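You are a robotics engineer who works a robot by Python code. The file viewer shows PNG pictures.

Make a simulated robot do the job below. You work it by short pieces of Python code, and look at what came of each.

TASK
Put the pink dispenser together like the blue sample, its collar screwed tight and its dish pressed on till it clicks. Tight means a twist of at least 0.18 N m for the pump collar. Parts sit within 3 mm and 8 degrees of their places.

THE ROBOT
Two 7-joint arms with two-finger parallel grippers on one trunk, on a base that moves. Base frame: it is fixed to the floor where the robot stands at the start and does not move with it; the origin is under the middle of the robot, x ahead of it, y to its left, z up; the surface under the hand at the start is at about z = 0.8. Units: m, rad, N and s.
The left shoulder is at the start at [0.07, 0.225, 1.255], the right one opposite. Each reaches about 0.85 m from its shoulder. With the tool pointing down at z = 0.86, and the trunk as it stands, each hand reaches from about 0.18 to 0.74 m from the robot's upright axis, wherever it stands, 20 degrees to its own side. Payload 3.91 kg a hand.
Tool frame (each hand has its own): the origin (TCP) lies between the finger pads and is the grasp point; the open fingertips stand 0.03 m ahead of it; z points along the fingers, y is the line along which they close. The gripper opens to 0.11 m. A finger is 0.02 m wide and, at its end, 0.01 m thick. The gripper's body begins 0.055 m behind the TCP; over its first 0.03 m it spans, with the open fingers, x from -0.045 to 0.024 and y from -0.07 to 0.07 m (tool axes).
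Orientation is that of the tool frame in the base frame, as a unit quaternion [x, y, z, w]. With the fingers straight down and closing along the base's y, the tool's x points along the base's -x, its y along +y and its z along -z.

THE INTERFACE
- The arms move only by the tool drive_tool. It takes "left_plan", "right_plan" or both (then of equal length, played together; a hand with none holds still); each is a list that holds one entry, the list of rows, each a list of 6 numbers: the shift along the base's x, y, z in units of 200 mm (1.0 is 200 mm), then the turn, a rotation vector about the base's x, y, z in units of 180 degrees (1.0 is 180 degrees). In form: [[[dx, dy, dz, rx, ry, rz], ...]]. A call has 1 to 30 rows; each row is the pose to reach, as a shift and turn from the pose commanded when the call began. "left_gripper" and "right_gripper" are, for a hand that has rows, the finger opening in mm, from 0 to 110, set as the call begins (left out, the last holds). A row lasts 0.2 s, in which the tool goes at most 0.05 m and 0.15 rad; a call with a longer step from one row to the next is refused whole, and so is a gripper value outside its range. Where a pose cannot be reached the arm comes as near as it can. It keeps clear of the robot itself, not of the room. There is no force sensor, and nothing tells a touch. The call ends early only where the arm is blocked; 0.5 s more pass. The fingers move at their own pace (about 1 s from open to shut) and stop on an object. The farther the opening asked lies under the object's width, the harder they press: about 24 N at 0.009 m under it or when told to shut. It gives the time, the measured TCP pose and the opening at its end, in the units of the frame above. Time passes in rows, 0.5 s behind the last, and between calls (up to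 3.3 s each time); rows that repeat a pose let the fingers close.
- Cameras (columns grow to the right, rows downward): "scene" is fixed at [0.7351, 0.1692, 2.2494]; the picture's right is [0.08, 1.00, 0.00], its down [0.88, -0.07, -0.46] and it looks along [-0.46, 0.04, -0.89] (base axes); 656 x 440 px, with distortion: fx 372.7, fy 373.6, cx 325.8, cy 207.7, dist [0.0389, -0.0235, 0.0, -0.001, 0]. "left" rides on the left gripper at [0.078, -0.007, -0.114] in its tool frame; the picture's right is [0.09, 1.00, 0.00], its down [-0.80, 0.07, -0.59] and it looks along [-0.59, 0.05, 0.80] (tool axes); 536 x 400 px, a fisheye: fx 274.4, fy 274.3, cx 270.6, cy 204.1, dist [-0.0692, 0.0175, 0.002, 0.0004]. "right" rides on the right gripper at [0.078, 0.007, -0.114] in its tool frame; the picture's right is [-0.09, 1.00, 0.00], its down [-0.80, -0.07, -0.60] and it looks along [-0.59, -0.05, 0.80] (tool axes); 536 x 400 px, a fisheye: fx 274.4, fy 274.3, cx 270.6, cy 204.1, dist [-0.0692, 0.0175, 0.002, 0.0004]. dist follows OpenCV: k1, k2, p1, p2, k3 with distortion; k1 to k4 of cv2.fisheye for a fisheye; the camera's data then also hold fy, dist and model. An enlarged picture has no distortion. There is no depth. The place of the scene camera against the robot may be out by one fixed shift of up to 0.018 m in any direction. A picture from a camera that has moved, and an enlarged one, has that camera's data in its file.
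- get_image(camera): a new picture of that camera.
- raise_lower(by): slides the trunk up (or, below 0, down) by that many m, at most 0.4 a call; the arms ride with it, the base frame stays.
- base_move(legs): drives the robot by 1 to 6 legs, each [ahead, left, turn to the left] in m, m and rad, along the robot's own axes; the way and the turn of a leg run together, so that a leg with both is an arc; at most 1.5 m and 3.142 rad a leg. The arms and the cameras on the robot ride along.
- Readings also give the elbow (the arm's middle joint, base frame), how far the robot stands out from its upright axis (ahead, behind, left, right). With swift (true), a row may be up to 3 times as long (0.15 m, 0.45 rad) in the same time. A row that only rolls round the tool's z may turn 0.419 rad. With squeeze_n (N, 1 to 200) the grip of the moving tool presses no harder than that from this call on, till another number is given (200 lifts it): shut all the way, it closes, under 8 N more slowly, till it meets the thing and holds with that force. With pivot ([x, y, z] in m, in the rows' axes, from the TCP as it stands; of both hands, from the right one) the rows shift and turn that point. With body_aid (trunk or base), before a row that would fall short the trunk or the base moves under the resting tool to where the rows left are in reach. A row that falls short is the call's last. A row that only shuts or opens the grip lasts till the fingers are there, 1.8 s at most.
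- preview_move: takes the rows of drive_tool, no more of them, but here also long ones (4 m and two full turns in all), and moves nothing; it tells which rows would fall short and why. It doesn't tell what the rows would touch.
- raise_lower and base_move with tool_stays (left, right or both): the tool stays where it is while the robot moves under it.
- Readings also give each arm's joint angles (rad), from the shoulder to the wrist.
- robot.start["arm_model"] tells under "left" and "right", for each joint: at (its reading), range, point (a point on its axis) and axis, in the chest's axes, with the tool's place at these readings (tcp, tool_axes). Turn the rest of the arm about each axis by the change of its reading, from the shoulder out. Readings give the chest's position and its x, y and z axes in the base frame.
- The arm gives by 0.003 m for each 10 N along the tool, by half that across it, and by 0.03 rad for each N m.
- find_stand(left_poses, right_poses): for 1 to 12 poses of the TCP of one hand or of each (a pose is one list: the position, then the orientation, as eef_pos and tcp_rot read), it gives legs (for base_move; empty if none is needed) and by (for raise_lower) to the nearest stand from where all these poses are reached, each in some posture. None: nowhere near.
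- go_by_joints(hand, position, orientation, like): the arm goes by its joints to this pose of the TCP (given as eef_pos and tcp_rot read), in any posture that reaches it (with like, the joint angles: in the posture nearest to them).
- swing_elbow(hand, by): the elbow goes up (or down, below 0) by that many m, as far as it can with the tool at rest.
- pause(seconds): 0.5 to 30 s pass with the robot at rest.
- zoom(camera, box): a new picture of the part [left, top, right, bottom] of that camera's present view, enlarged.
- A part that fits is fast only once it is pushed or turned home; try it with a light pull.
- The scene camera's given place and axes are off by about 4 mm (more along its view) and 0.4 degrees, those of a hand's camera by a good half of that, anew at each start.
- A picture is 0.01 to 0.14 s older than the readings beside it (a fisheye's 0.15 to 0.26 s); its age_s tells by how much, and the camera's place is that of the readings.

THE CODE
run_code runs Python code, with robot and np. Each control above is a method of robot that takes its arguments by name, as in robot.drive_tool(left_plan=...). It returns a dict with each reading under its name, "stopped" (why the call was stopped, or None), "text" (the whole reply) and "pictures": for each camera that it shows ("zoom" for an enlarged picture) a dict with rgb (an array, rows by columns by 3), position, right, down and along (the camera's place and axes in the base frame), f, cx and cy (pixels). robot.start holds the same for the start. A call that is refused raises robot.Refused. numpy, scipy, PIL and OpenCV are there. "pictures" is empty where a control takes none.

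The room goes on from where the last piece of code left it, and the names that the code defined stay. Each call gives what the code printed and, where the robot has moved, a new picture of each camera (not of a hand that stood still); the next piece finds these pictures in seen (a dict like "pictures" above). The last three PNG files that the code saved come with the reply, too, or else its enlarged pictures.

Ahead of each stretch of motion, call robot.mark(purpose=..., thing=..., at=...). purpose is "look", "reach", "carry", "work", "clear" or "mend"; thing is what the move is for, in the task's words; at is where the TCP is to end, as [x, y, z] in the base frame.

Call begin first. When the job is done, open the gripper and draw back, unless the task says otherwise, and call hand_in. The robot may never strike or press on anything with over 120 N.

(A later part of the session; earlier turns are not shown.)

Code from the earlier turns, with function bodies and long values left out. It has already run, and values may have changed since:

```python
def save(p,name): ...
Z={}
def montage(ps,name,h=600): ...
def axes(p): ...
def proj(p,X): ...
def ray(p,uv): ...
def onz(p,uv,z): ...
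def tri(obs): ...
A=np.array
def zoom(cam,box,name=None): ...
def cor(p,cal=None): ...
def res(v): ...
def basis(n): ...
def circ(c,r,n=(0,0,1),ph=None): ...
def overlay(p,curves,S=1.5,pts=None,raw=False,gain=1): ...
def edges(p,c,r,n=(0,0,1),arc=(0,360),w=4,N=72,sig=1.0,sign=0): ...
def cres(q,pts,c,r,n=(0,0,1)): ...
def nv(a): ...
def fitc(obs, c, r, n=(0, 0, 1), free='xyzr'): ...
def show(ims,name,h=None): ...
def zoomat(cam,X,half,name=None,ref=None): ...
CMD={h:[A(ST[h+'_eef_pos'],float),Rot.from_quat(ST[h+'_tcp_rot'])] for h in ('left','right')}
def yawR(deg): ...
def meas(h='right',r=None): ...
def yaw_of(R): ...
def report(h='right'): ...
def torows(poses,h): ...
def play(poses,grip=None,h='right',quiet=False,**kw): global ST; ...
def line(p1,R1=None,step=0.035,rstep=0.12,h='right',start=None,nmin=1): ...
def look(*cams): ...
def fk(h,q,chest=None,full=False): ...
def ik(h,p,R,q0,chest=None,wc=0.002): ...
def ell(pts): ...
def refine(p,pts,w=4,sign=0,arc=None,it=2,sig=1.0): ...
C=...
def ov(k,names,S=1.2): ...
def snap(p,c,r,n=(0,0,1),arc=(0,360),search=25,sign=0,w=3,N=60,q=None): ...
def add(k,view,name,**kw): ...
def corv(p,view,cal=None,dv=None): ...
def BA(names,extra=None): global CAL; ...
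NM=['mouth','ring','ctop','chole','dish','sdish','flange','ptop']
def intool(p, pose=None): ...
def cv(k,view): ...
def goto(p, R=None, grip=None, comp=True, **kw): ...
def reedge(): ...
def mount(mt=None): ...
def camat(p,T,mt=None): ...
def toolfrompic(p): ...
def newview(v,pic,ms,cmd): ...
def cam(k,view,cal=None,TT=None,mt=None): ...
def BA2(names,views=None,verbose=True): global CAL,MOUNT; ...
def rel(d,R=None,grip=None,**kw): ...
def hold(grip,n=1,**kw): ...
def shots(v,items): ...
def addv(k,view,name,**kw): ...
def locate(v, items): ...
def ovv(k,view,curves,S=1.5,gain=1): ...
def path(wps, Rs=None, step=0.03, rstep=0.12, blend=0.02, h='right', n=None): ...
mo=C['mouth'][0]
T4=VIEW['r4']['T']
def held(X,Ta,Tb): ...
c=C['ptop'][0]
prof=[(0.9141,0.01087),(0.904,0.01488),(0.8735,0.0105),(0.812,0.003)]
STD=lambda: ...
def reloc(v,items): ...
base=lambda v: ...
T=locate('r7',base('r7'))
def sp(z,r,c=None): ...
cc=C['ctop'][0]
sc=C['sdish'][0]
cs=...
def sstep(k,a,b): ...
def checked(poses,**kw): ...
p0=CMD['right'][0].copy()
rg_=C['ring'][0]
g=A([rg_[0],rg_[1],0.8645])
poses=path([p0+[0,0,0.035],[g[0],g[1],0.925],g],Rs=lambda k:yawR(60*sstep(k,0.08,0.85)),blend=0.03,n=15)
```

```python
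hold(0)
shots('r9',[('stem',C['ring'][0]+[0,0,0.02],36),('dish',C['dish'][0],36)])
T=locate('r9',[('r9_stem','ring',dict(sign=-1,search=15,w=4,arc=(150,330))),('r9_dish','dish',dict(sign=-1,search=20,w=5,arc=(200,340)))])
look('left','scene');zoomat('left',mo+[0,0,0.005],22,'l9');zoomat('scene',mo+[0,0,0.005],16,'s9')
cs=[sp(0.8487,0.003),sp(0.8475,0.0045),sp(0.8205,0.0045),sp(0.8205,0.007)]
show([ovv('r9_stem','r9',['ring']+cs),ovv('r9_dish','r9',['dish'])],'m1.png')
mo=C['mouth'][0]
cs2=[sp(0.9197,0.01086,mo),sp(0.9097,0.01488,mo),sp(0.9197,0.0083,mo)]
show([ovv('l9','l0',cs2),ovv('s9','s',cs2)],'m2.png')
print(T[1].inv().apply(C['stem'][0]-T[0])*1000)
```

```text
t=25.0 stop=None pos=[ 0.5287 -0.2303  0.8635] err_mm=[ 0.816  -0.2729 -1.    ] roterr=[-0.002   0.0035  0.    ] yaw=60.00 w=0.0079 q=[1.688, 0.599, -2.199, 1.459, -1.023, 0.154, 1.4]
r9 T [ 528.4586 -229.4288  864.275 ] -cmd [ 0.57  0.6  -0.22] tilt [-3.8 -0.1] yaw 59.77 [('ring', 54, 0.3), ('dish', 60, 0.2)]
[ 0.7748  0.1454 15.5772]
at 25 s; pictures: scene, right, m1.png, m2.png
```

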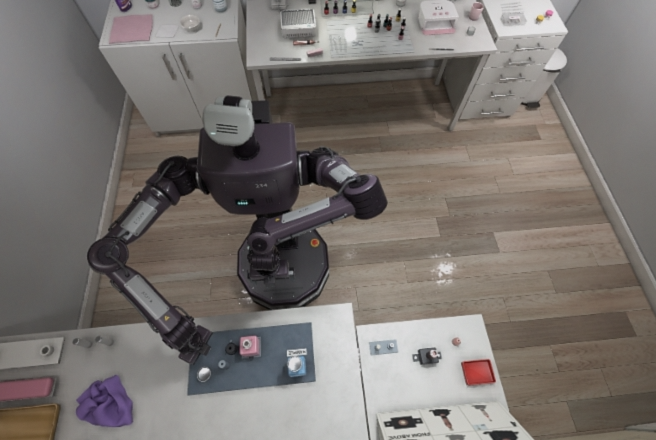

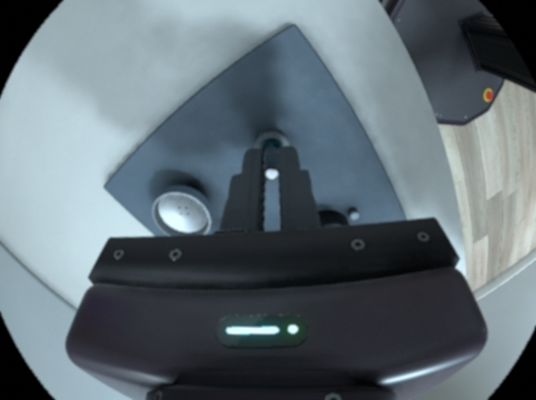

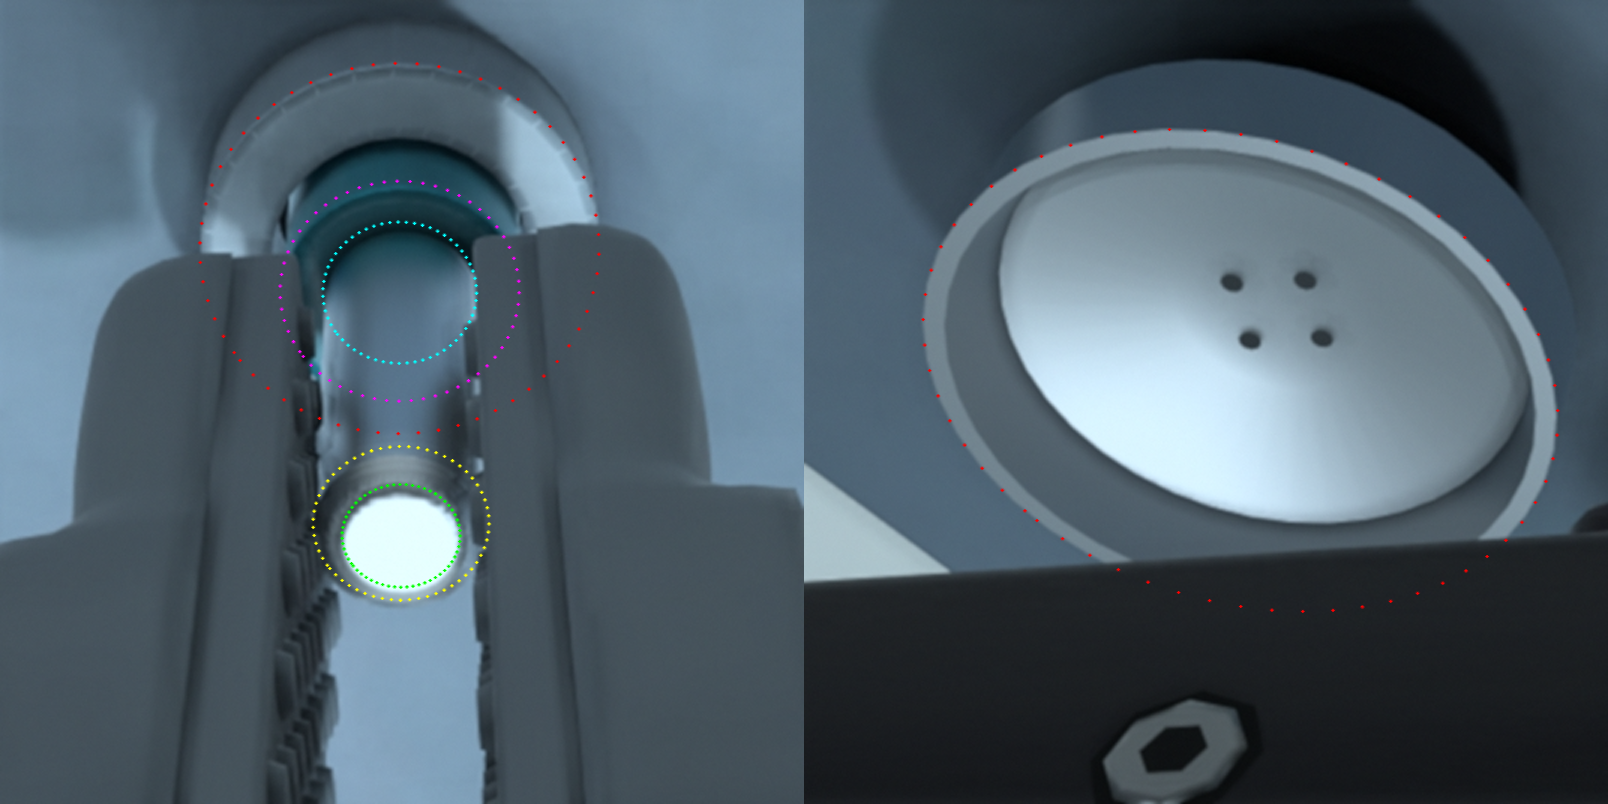

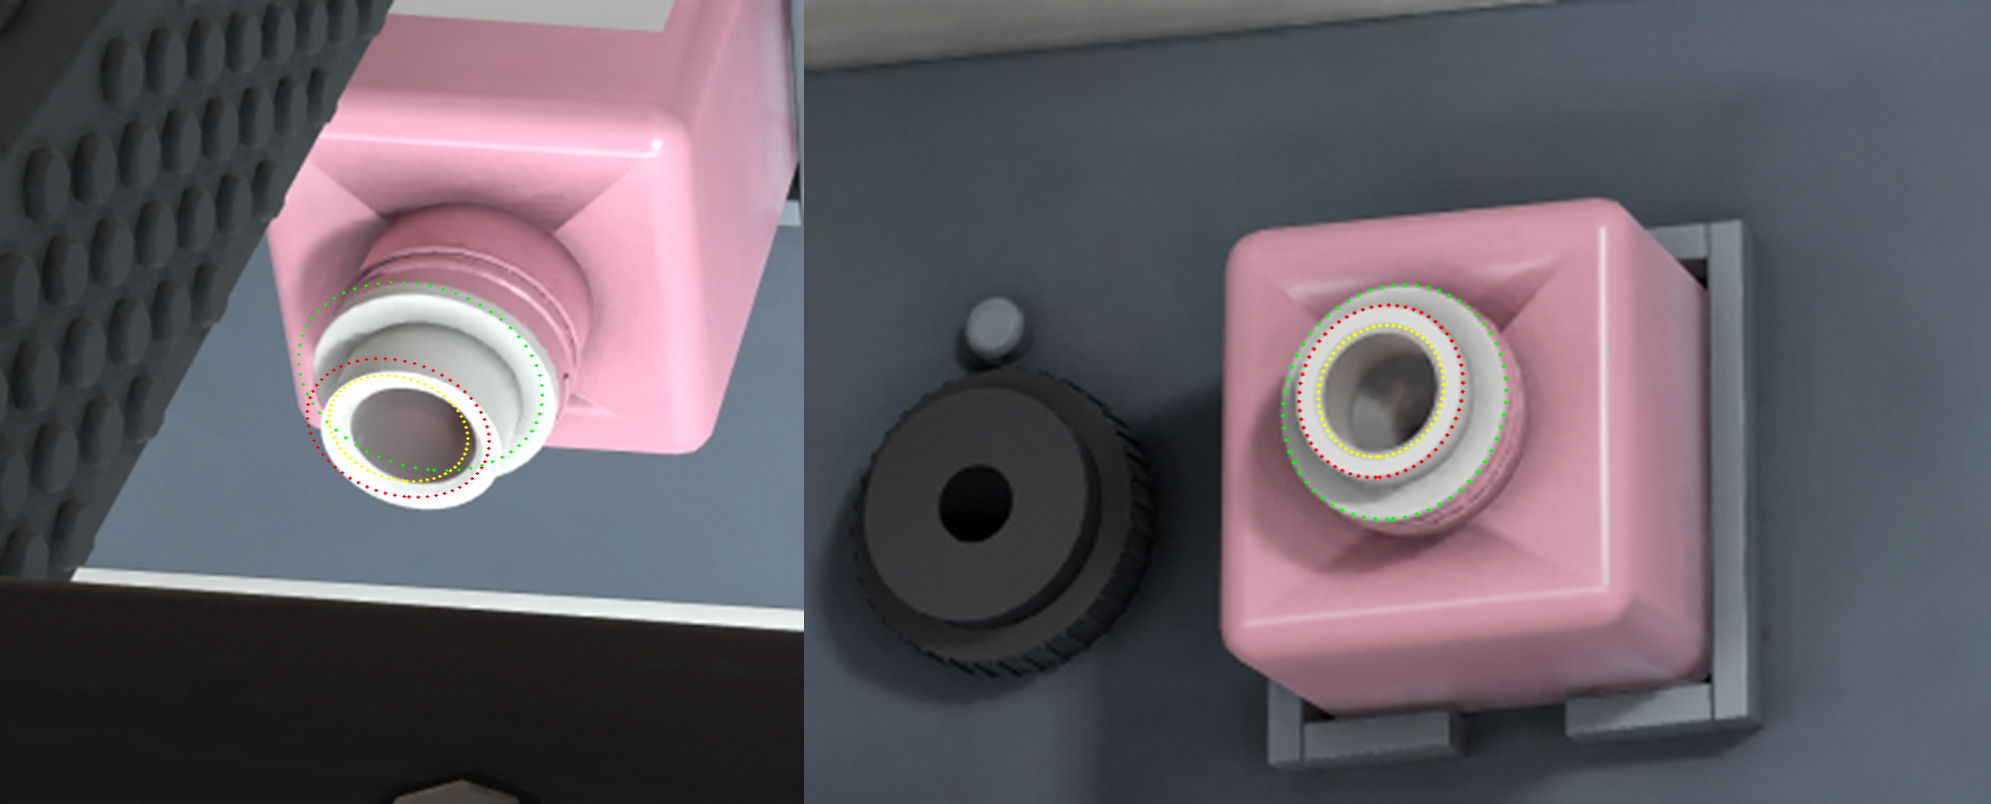

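```python
p0=CMD['right'][0].copy()
off=yawR(60).apply([0.0003,0.0001,0.0568])
tgt=A([mo[0],mo[1],0.9197+0.007])-off-A([0.0005,0.0003,0])
robot.mark(purpose='carry',thing='piston',at=[float(mo[0]),float(mo[1]),0.9555])
poses=path([p0+[0,0,0.05],[0.531,-0.16,0.995],[tgt[0],tgt[1],0.995],tgt],blend=0.035,step=0.028)
print(len(poses))
checked(poses)
C['ptop2']=[A([mo[0],mo[1],0.9197]),0.01086];C['flange2']=[A([mo[0],mo[1],0.9097]),0.01488]
shots('r10',[('mouth',C['ptop2'][0]+[0,0,0.008],36),('stem',C['ring'][0],22),('collar',C['ctop'][0],28),('dish',C['dish'][0],28),('stand',C['stand'][0],26)])
T=locate('r10',base('r10'))
look('left');zoomat('left',mo+[0,0,0.015],22,'l10')
Tg=T
def incirc(T,z,r,xy=(0.0003,0.0001)): return T[0]+T[1].apply(circ([xy[0],xy[1],z],r))
cs=[incirc(T,0.0156,0.003),incirc(T,0.0438,0.007),incirc(T,0.0568,0.007)]
show([ovv('r10_mouth','r10',['ptop2','flange2']+cs),Z['l10']],'m1.png');show([ovv('r10_collar','r10',['ctop','chole']),ovv('r10_dish','r10',['dish']),ovv('r10_stand','r10',['stand'])],'m2.png',650)
print((T[0]+T[1].apply([0.0003,0.0001,0.0568])-C['ptop2'][0])*1000)
```

```text
12
t=28.3 stop=None pos=[ 0.5362 -0.0701  0.9836] err_mm=[0.1989 0.0312 0.1   ] roterr=[-0.003   0.0052  0.    ] yaw=60.00 w=0.0077 q=[1.836, 0.271, -1.998, 1.415, -1.26, 0.305, 1.665]
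r10 T [535.848  -68.5504 984.0656] -cmd [-0.15  1.58  0.57] tilt [-3.1 -0.9] yaw 59.92 [('ring', 13, 0.4), ('ctop', 59, 0.2), ('chole', 60, 0.1), ('dish', 60, 0.2)]
[-0.8289  1.2277  7.5669]
at 28 s; pictures: scene, right, m1.png, m2.png
```

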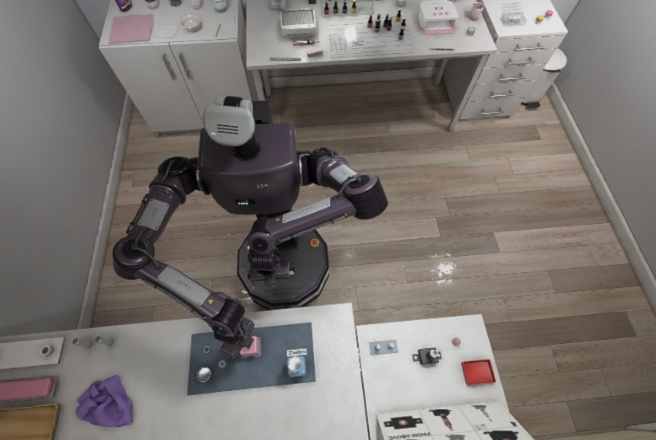

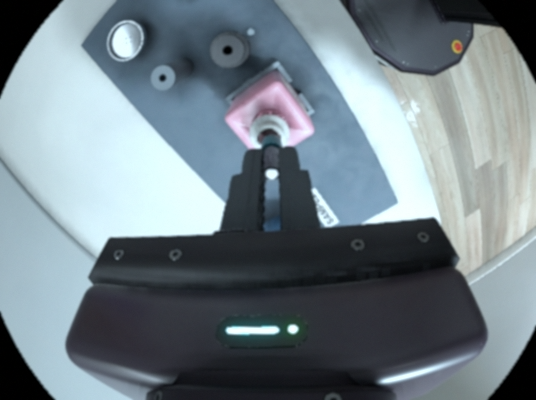

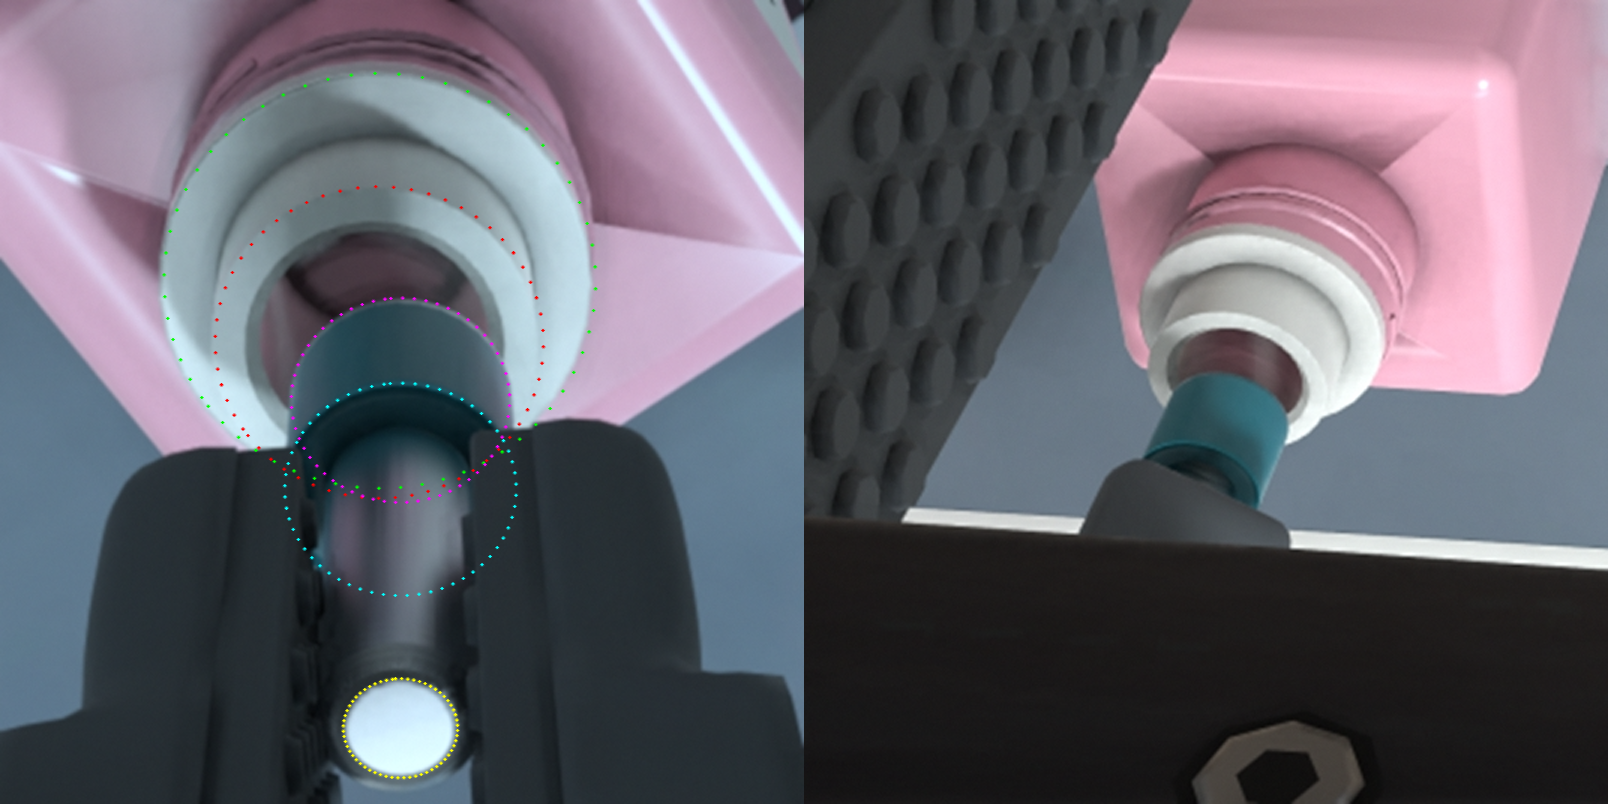

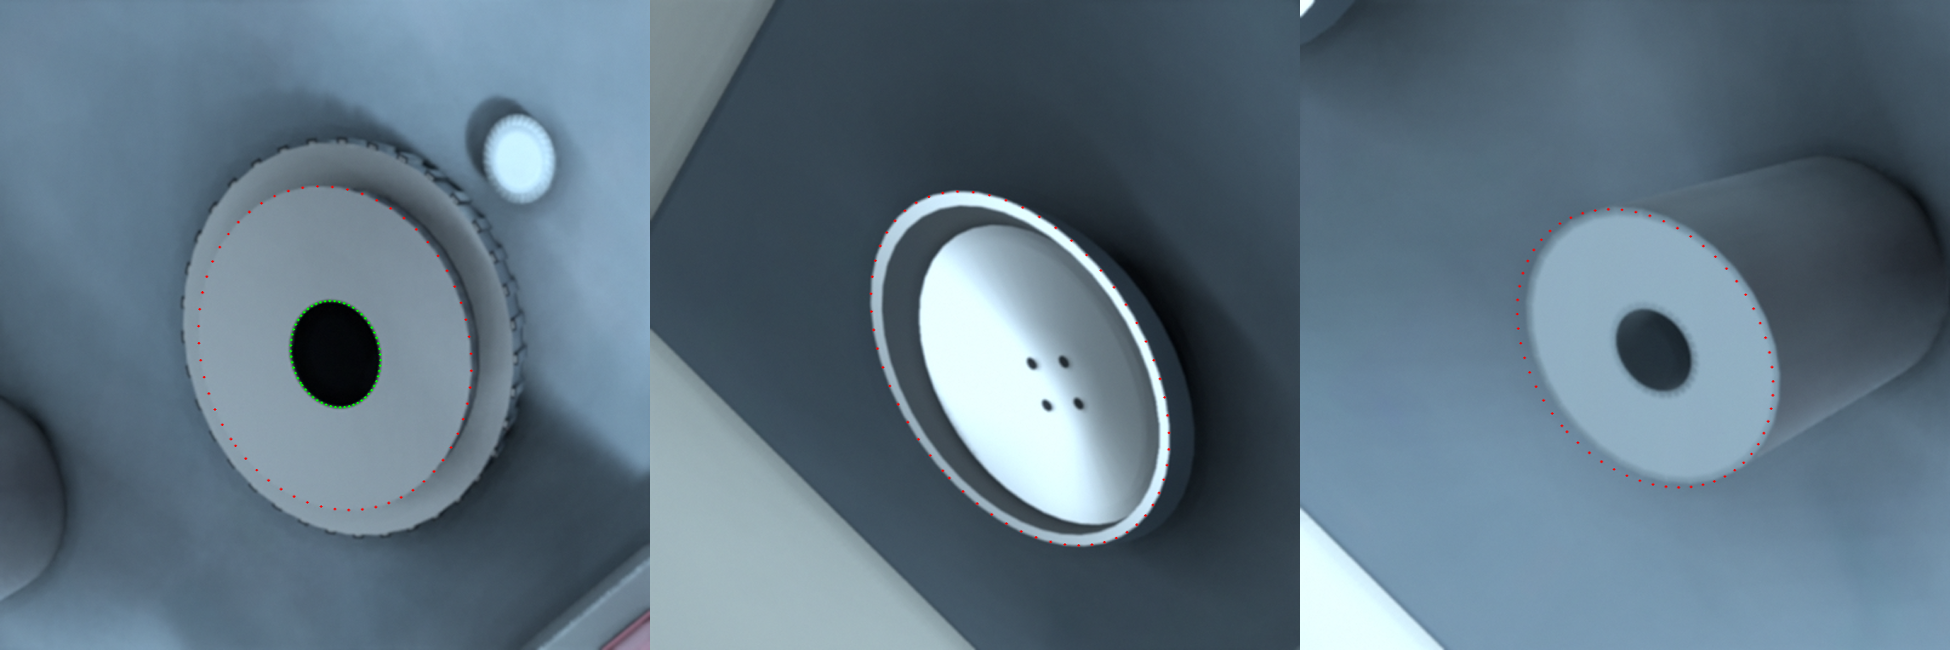

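```python
def oncyl(q,uv,c,r,far=True):
    o,d=ray(q,uv); a=d[:2]@d[:2]; b=2*d[:2]@(o[:2]-c[:2]); cc=(o[:2]-c[:2])@(o[:2]-c[:2])-r*r
    t=(-b+(1 if far else -1)*np.sqrt(b*b-4*a*cc))/(2*a); return o+t*d
print('floor depth',C['ptop'][0][2]-oncyl(cam('r3_pump','r3'),A([430,461])/1.5,C['ptop'][0],0.0075)[2], C['ptop'][0][2]-oncyl(cam('r2_pump','r2'),A([467,525])/(900/536),C['ptop'][0],0.0075)[2])
q=cam('r10_mouth','r10')
e1=snap(Z['r10_mouth'],*C['ptop2'],arc=(150,330),search=5,w=3,q=q); e2=snap(Z['r10_mouth'],C['ptop2'][0],0.0084,arc=(150,330),search=5,w=3,q=q)
f1=fitc([(q,e1)],*C['ptop2'],free='xyr');f2=fitc([(q,e2)],C['ptop2'][0],0.0084,free='xyr');print(f1,f2)
pc=(f1[0]+f2[0])/2
d=pc-(T[0]+T[1].apply([0.0003,0.0001,0.0568]));print(d*1000)
rel([d[0],d[1],-0.005],nmin=2)
shots('r11',[('mouth',C['ptop2'][0]+[0,0,0.008],36),('collar',C['ctop'][0],28),('dish',C['dish'][0],28)])
T=locate('r11',base('r11')[1:])
cs=[incirc(T,0.0156,0.003),incirc(T,0.0438,0.007),incirc(T,0.0568,0.007)]
look('left');zoomat('left',mo+[0,0,0.015],22,'l11')
show([ovv('r11_mouth','r11',[circ(pc,0.01086)]+cs),Z['l11']],'m1.png')
print((T[0]+T[1].apply([0.0003,0.0001,0.0568])-pc)*1000)
```

```text
floor depth 0.021692500583526342 0.0217107123707454
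(array([ 0.5366, -0.0702,  0.9197]), np.float64(0.010820853027822248), array([0., 0., 1.]), np.float64(0.20079493386279795)) (array([ 0.5365, -0.0702,  0.9197]), np.float64(0.008581511923603501), array([0., 0., 1.]), np.float64(0.08976003519183974))
[ 1.1176 -1.375  -7.5669]
t=29.2 stop=None pos=[ 0.5371 -0.0717  0.9789] err_mm=[-0.0187 -0.1937  0.4   ] roterr=[-0.002   0.0035  0.    ] yaw=60.00 w=0.0077 q=[1.841, 0.264, -2.025, 1.412, -1.234, 0.316, 1.669]
r11 T [537.2735 -71.1527 978.8889] -cmd [0.15 0.35 0.39] tilt [-3.4 -0.6] yaw 59.92 [('ctop', 58, 0.3), ('chole', 60, 0.1), ('dish', 60, 0.2)]
[ 0.2911 -1.207   2.3902]
at 29 s; pictures: scene, right, m1.png
```

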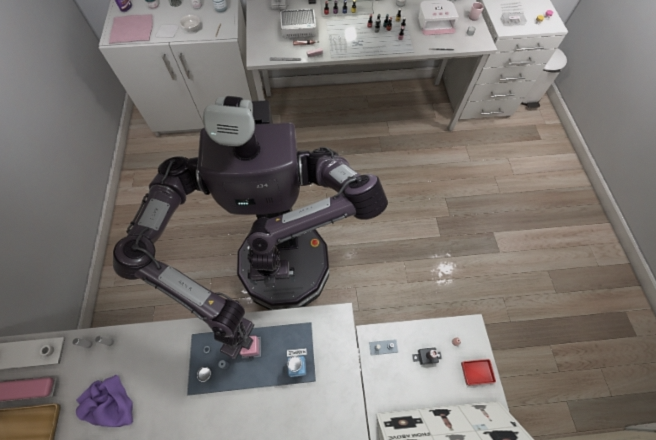

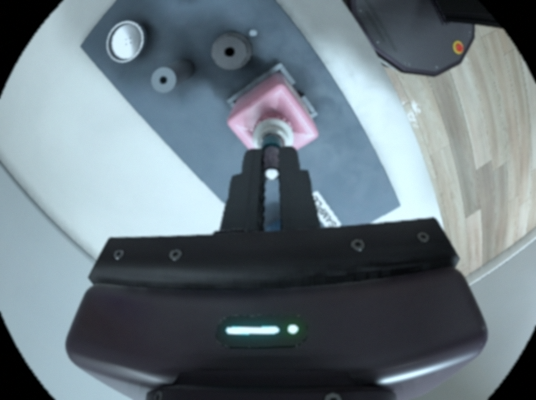

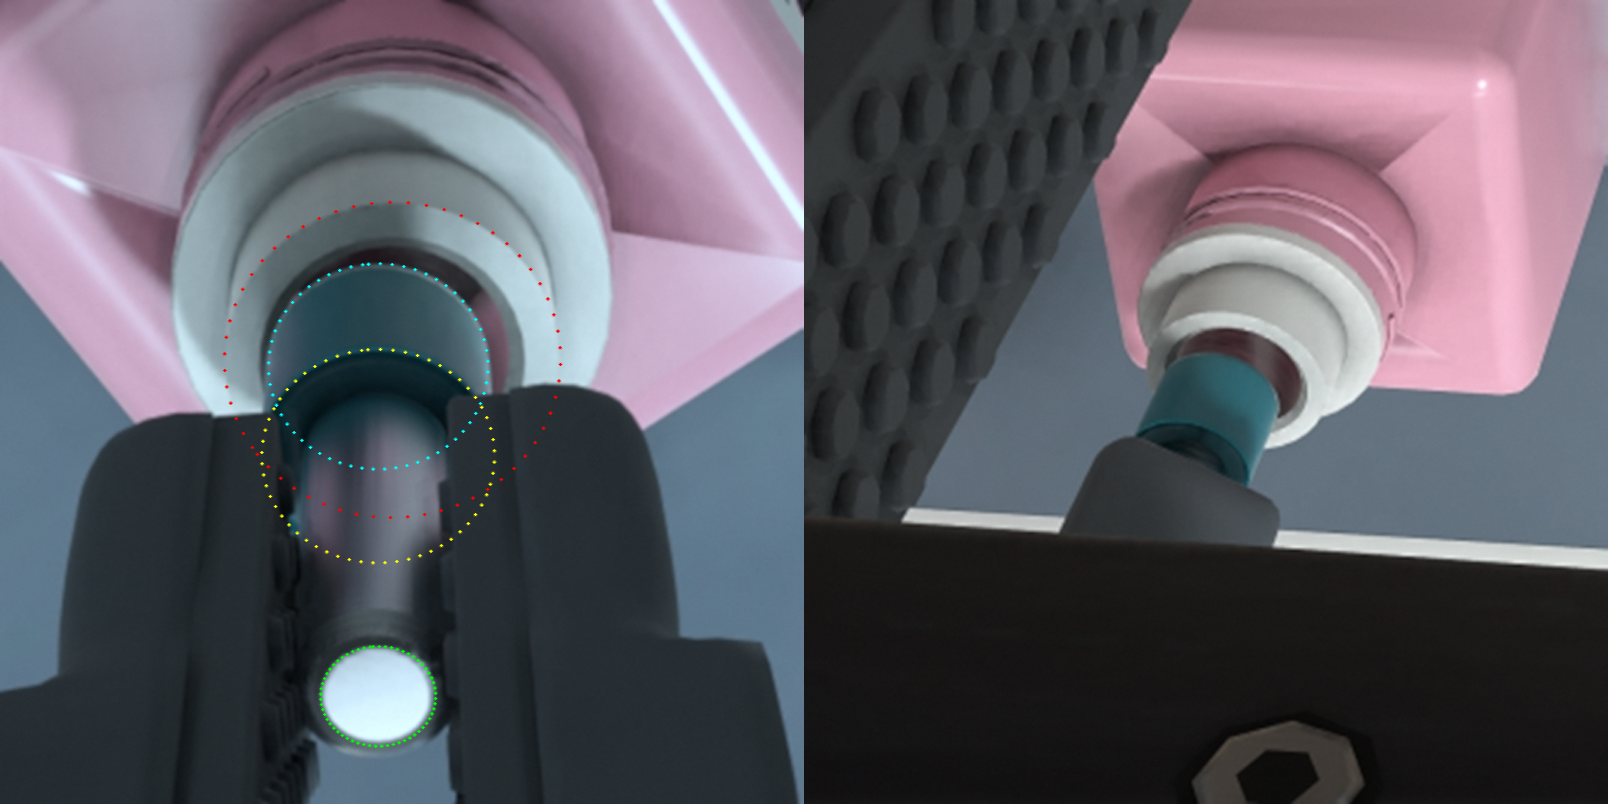

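```python
p0,R0=CMD['right']; p1=p0+[-0.00025,0.0011,0]
poses=[(p1+[0,0,-z],R0) for z in (0.0005,0.0018,0.004,0.008,0.013,0.018,0.022,0.0246)]
play(poses)
shots('r12',[('mouth',C['ptop2'][0]+[0,0,0.002],40),('collar',C['ctop'][0],30),('dish',C['dish'][0],28)])
T=locate('r12',base('r12')[1:])
cs=[incirc(T,0.0156,0.003),incirc(T,0.0438,0.007),incirc(T,0.0568,0.007)]
look('left');zoomat('left',mo+[0,0,0.015],22,'l12')
show([ovv('r12_mouth','r12',[circ(pc,0.01086)]+cs),Z['l12']],'m1.png')
print((T[0]+T[1].apply([0.0003,0.0001,0.0568])-pc)*1000)
```

```text
t=31.2 stop=None pos=[ 0.5361 -0.0703  0.9554] err_mm=[-0.7687  0.1063  1.5   ] roterr=[-0.0037  0.0025  0.    ] yaw=60.00 w=0.0077 q=[1.794, 0.257, -2.037, 1.398, -1.204, 0.279, 1.669]
r12 T [537.0055 -69.8106 954.799 ] -cmd [0.14 0.6  0.9 ] tilt [-1.8 -1.7] yaw 59.94 [('ctop', 56, 0.2), ('chole', 60, 0.1), ('dish', 60, 0.1)]
[  0.1141   0.0732 -21.7001]
at 31 s; pictures: scene, right, m1.png
```

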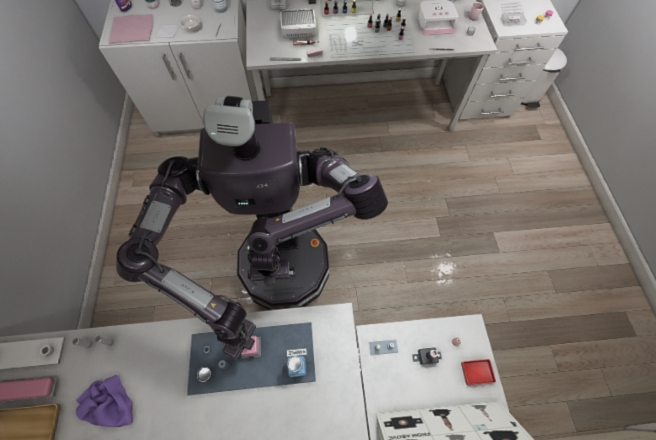

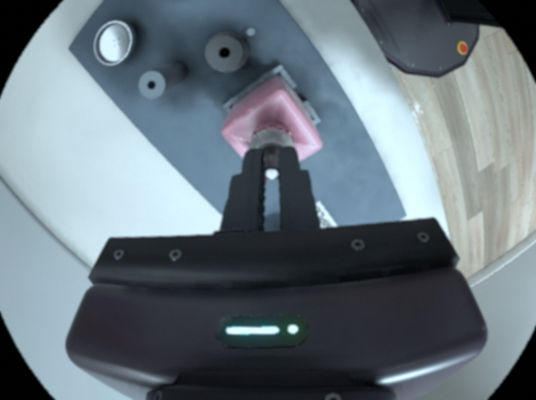

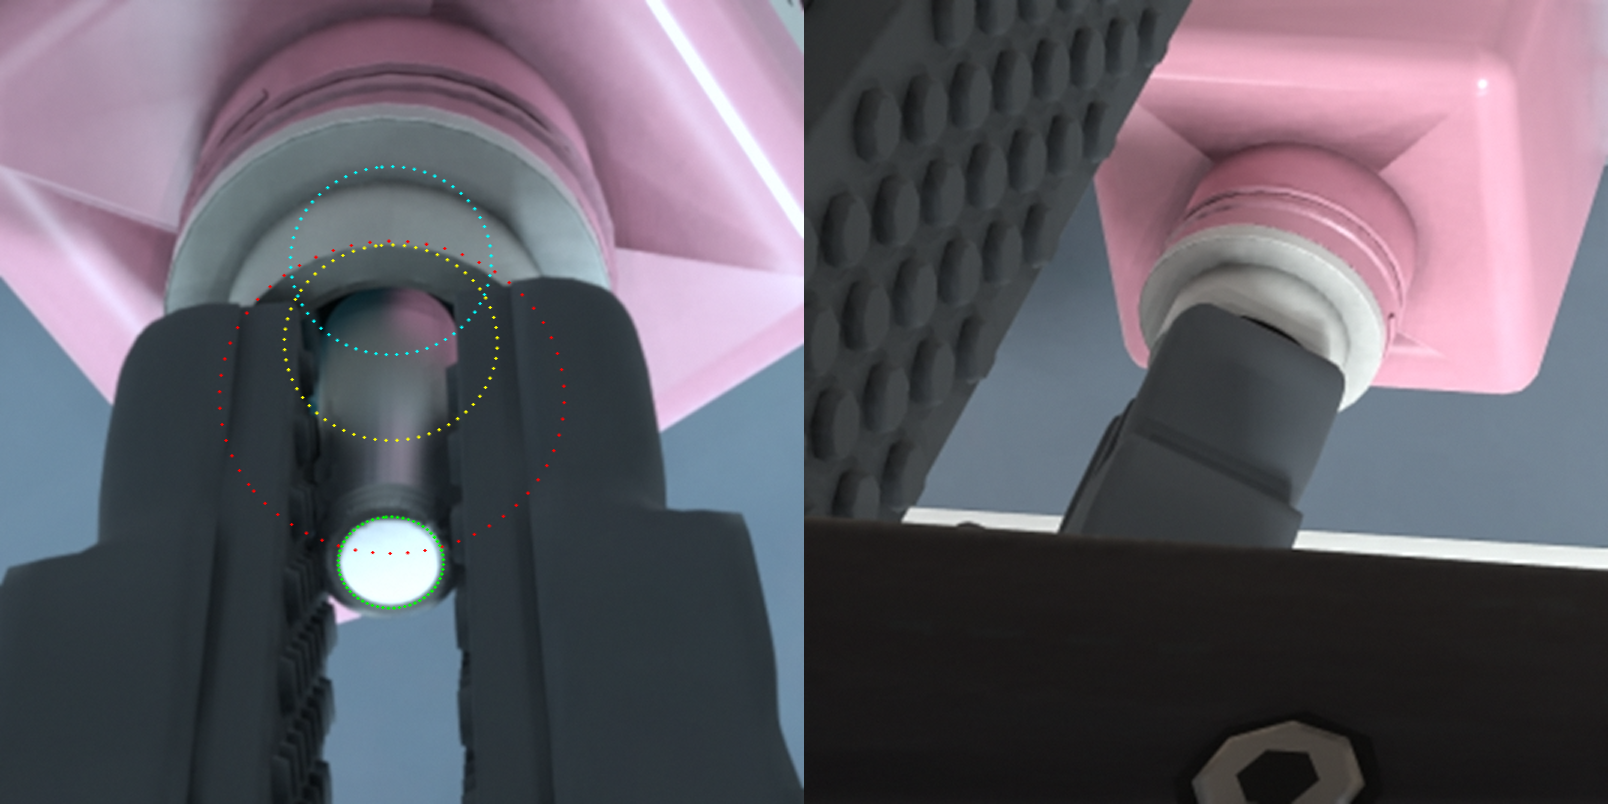

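```python
p0=CMD['right'][0].copy(); cc=C['ctop'][0]
robot.mark(purpose='clear',thing='piston',at=list(map(float,p0+[0,0,0.032])))
hold(24)
g=A([cc[0],cc[1]-0.0005,0.885])
robot.mark(purpose='reach',thing='pump collar',at=[float(cc[0]),float(cc[1]),0.8475])
poses=path([p0+[0,0,0.035],[g[0],g[1],0.99],g],Rs=lambda k:yawR(60+45*sstep(k,0.05,0.7)),blend=0.03,n=13)
checked(poses,grip=50)
shots('r13',[('collar',C['ctop'][0],44),('stem',C['ring'][0],22),('dish',C['dish'][0],30),('stand',C['stand'][0],30)])
T=locate('r13',base('r13'))
look('left','scene');zoomat('left',mo+[0,-0.01,0.015],40,'l13');zoomat('scene',mo+[0,-0.05,0.03],40,'s13')
show([ovv('r13_collar','r13',['ctop','chole']),Z['l13']],'m1.png');show([Z['s13'],ovv('r13_stem','r13',['ring']),ovv('r13_dish','r13',['dish'])],'m2.png',550)
print(T[1].inv().apply(cc-T[0])*1000)
```

```text
t=32.2 stop=None pos=[ 0.5372 -0.0714  0.9534] err_mm=[ 0.3313 -0.9937 -0.5   ] roterr=[-0.003   0.0052  0.    ] yaw=60.00 w=0.024 q=[1.792, 0.255, -2.037, 1.395, -1.203, 0.281, 1.669]
t=35.2 stop=None pos=[ 0.5347 -0.1434  0.886 ] err_mm=[ 0.6138 -0.6853  1.    ] roterr=[ 0.0016 -0.0012  0.002 ] yaw=105.11 w=0.0497 q=[1.745, 0.387, -2.208, 1.447, -1.016, 0.223, 0.81]
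r13 T [ 534.2187 -142.5495  887.1041] -cmd [0.13 0.17 2.1 ] tilt [2.  2.9] yaw 105.08 [('ring', 60, 0.3), ('ctop', 54, 0.2), ('chole', 60, 0.2), ('dish', 39, 0.3)]
[-0.2392  0.1795 51.0541]
at 35 s; pictures: scene, right, m1.png, m2.png
```

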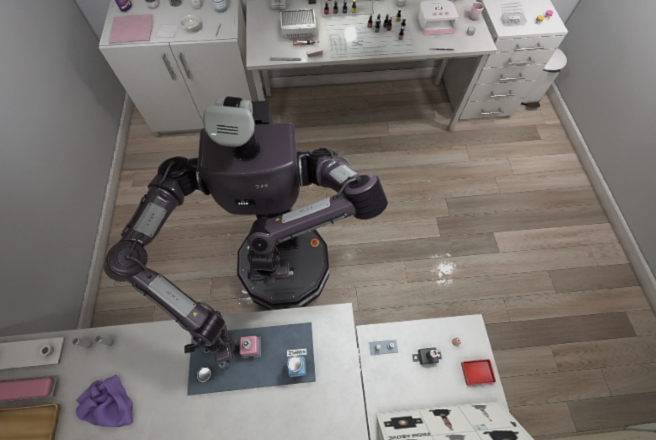

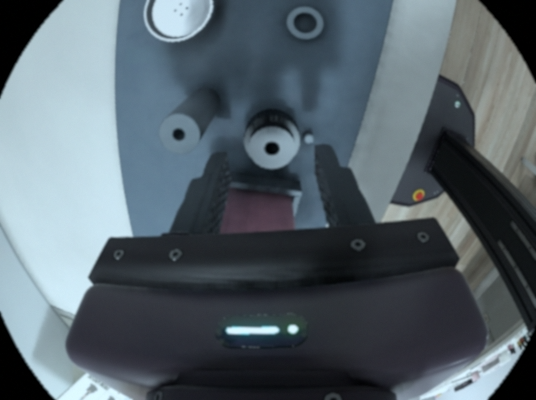

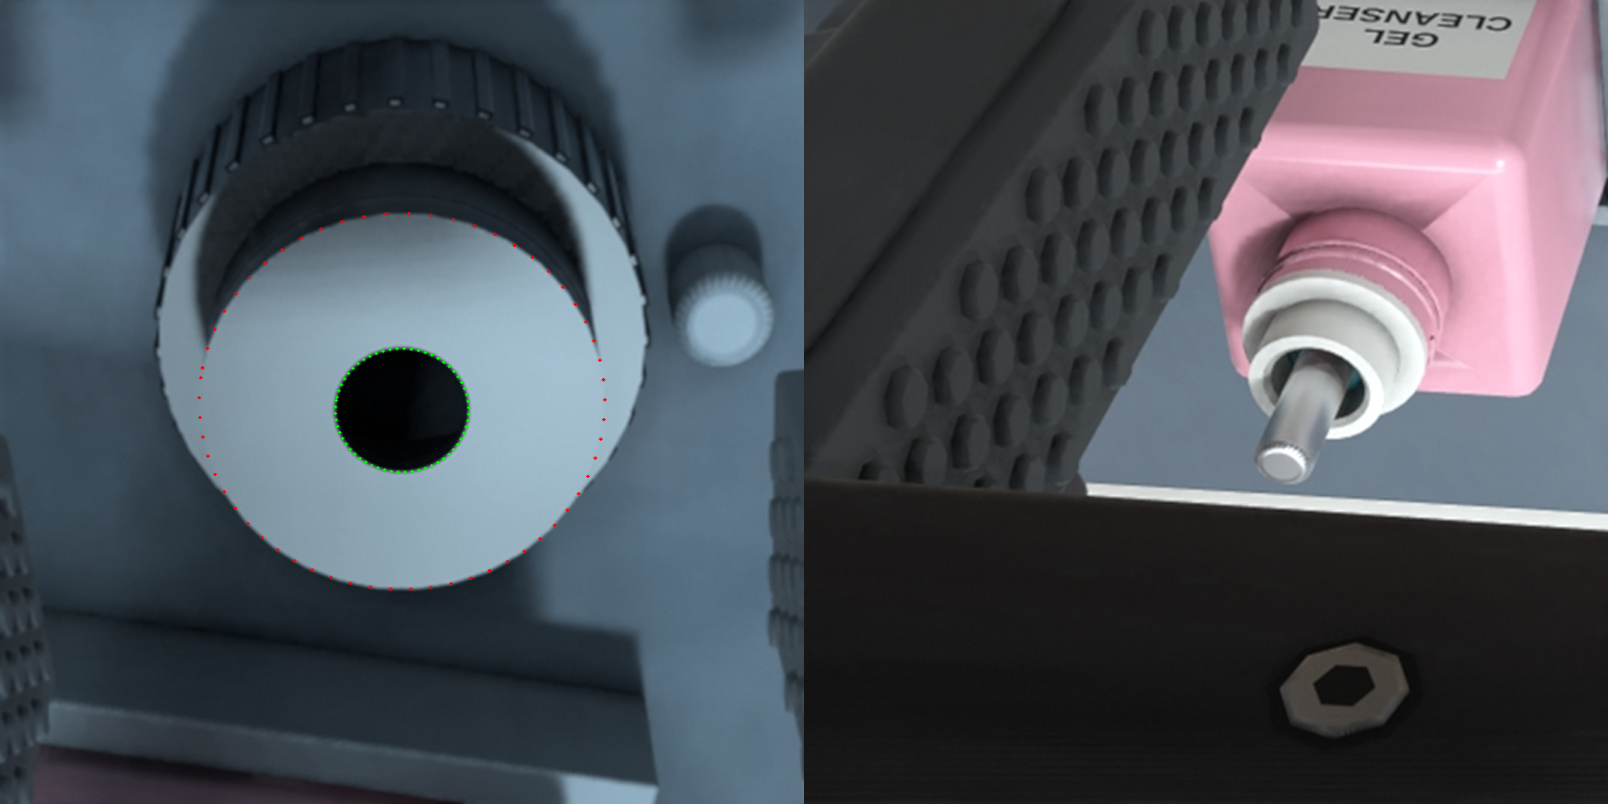

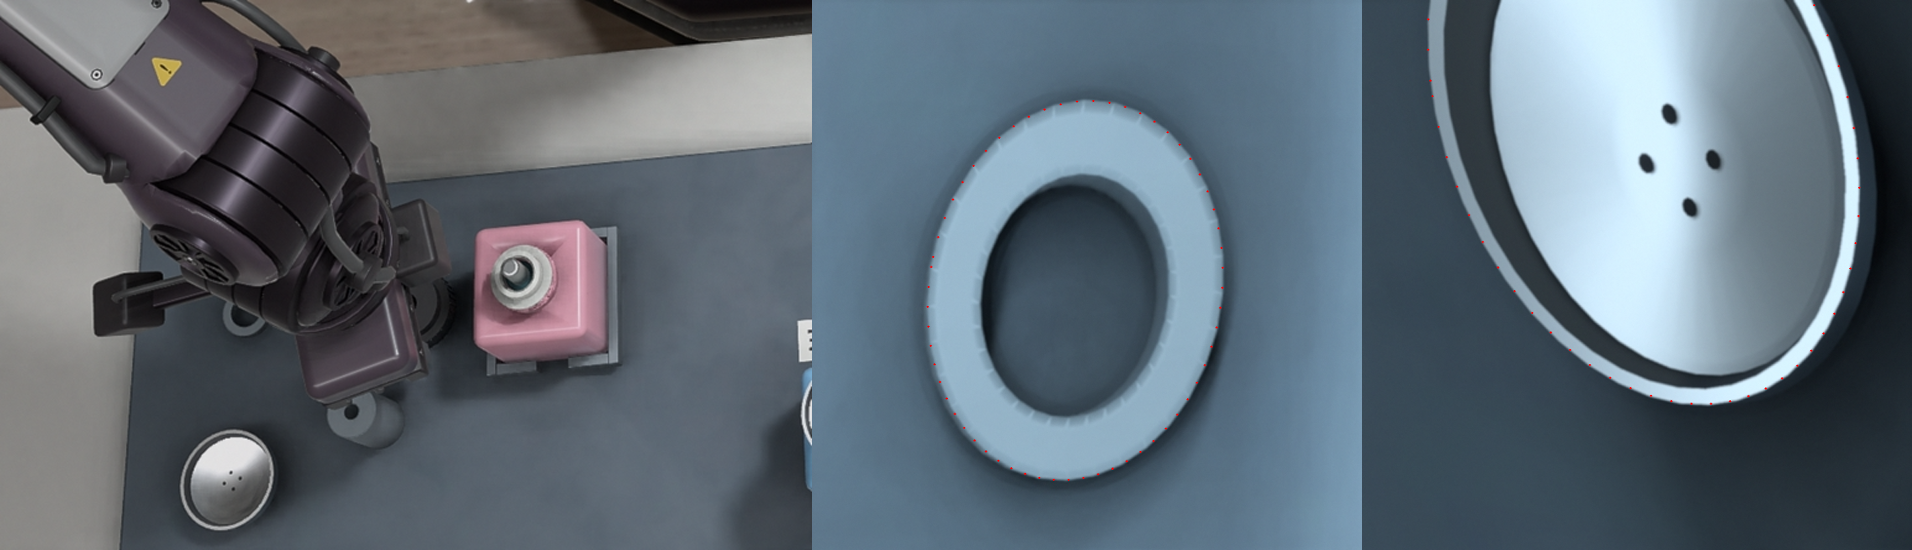

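```python
rel([0,0.0002,0.8468-CMD['right'][0][2]],step=0.016)
shots('r14',[('collar',C['ctop'][0]-[0,0,0.008],52),('stem',C['ring'][0],26),('dish',C['dish'][0],36),('stand',C['stand'][0],36)])
T=locate('r14',base('r14'))
show([ovv('r14_collar','r14',['ctop','chole']),ovv('r14_dish','r14',['dish'])],'m1.png')
print(T[1].inv().apply(cc-T[0])*1000)
```

```text
t=36.2 stop=None pos=[ 0.5341 -0.1439  0.8476] err_mm=[ 0.0138 -1.3853  0.8   ] roterr=[ 0.0016 -0.0012  0.002 ] yaw=105.11 w=0.0497 q=[1.66, 0.36, -2.224, 1.381, -0.967, 0.188, 0.792]
r14 T [ 533.4504 -142.1224  846.741 ] -cmd [-0.64  0.39 -0.06] tilt [2.1 3.2] yaw 105.04 [('ring', 60, 0.3), ('ctop', 57, 0.3), ('chole', 60, 0.3), ('dish', 36, 0.2)]
[ 0.2815 -0.5596 10.6915]
at 36 s; pictures: scene, right, m1.png
```

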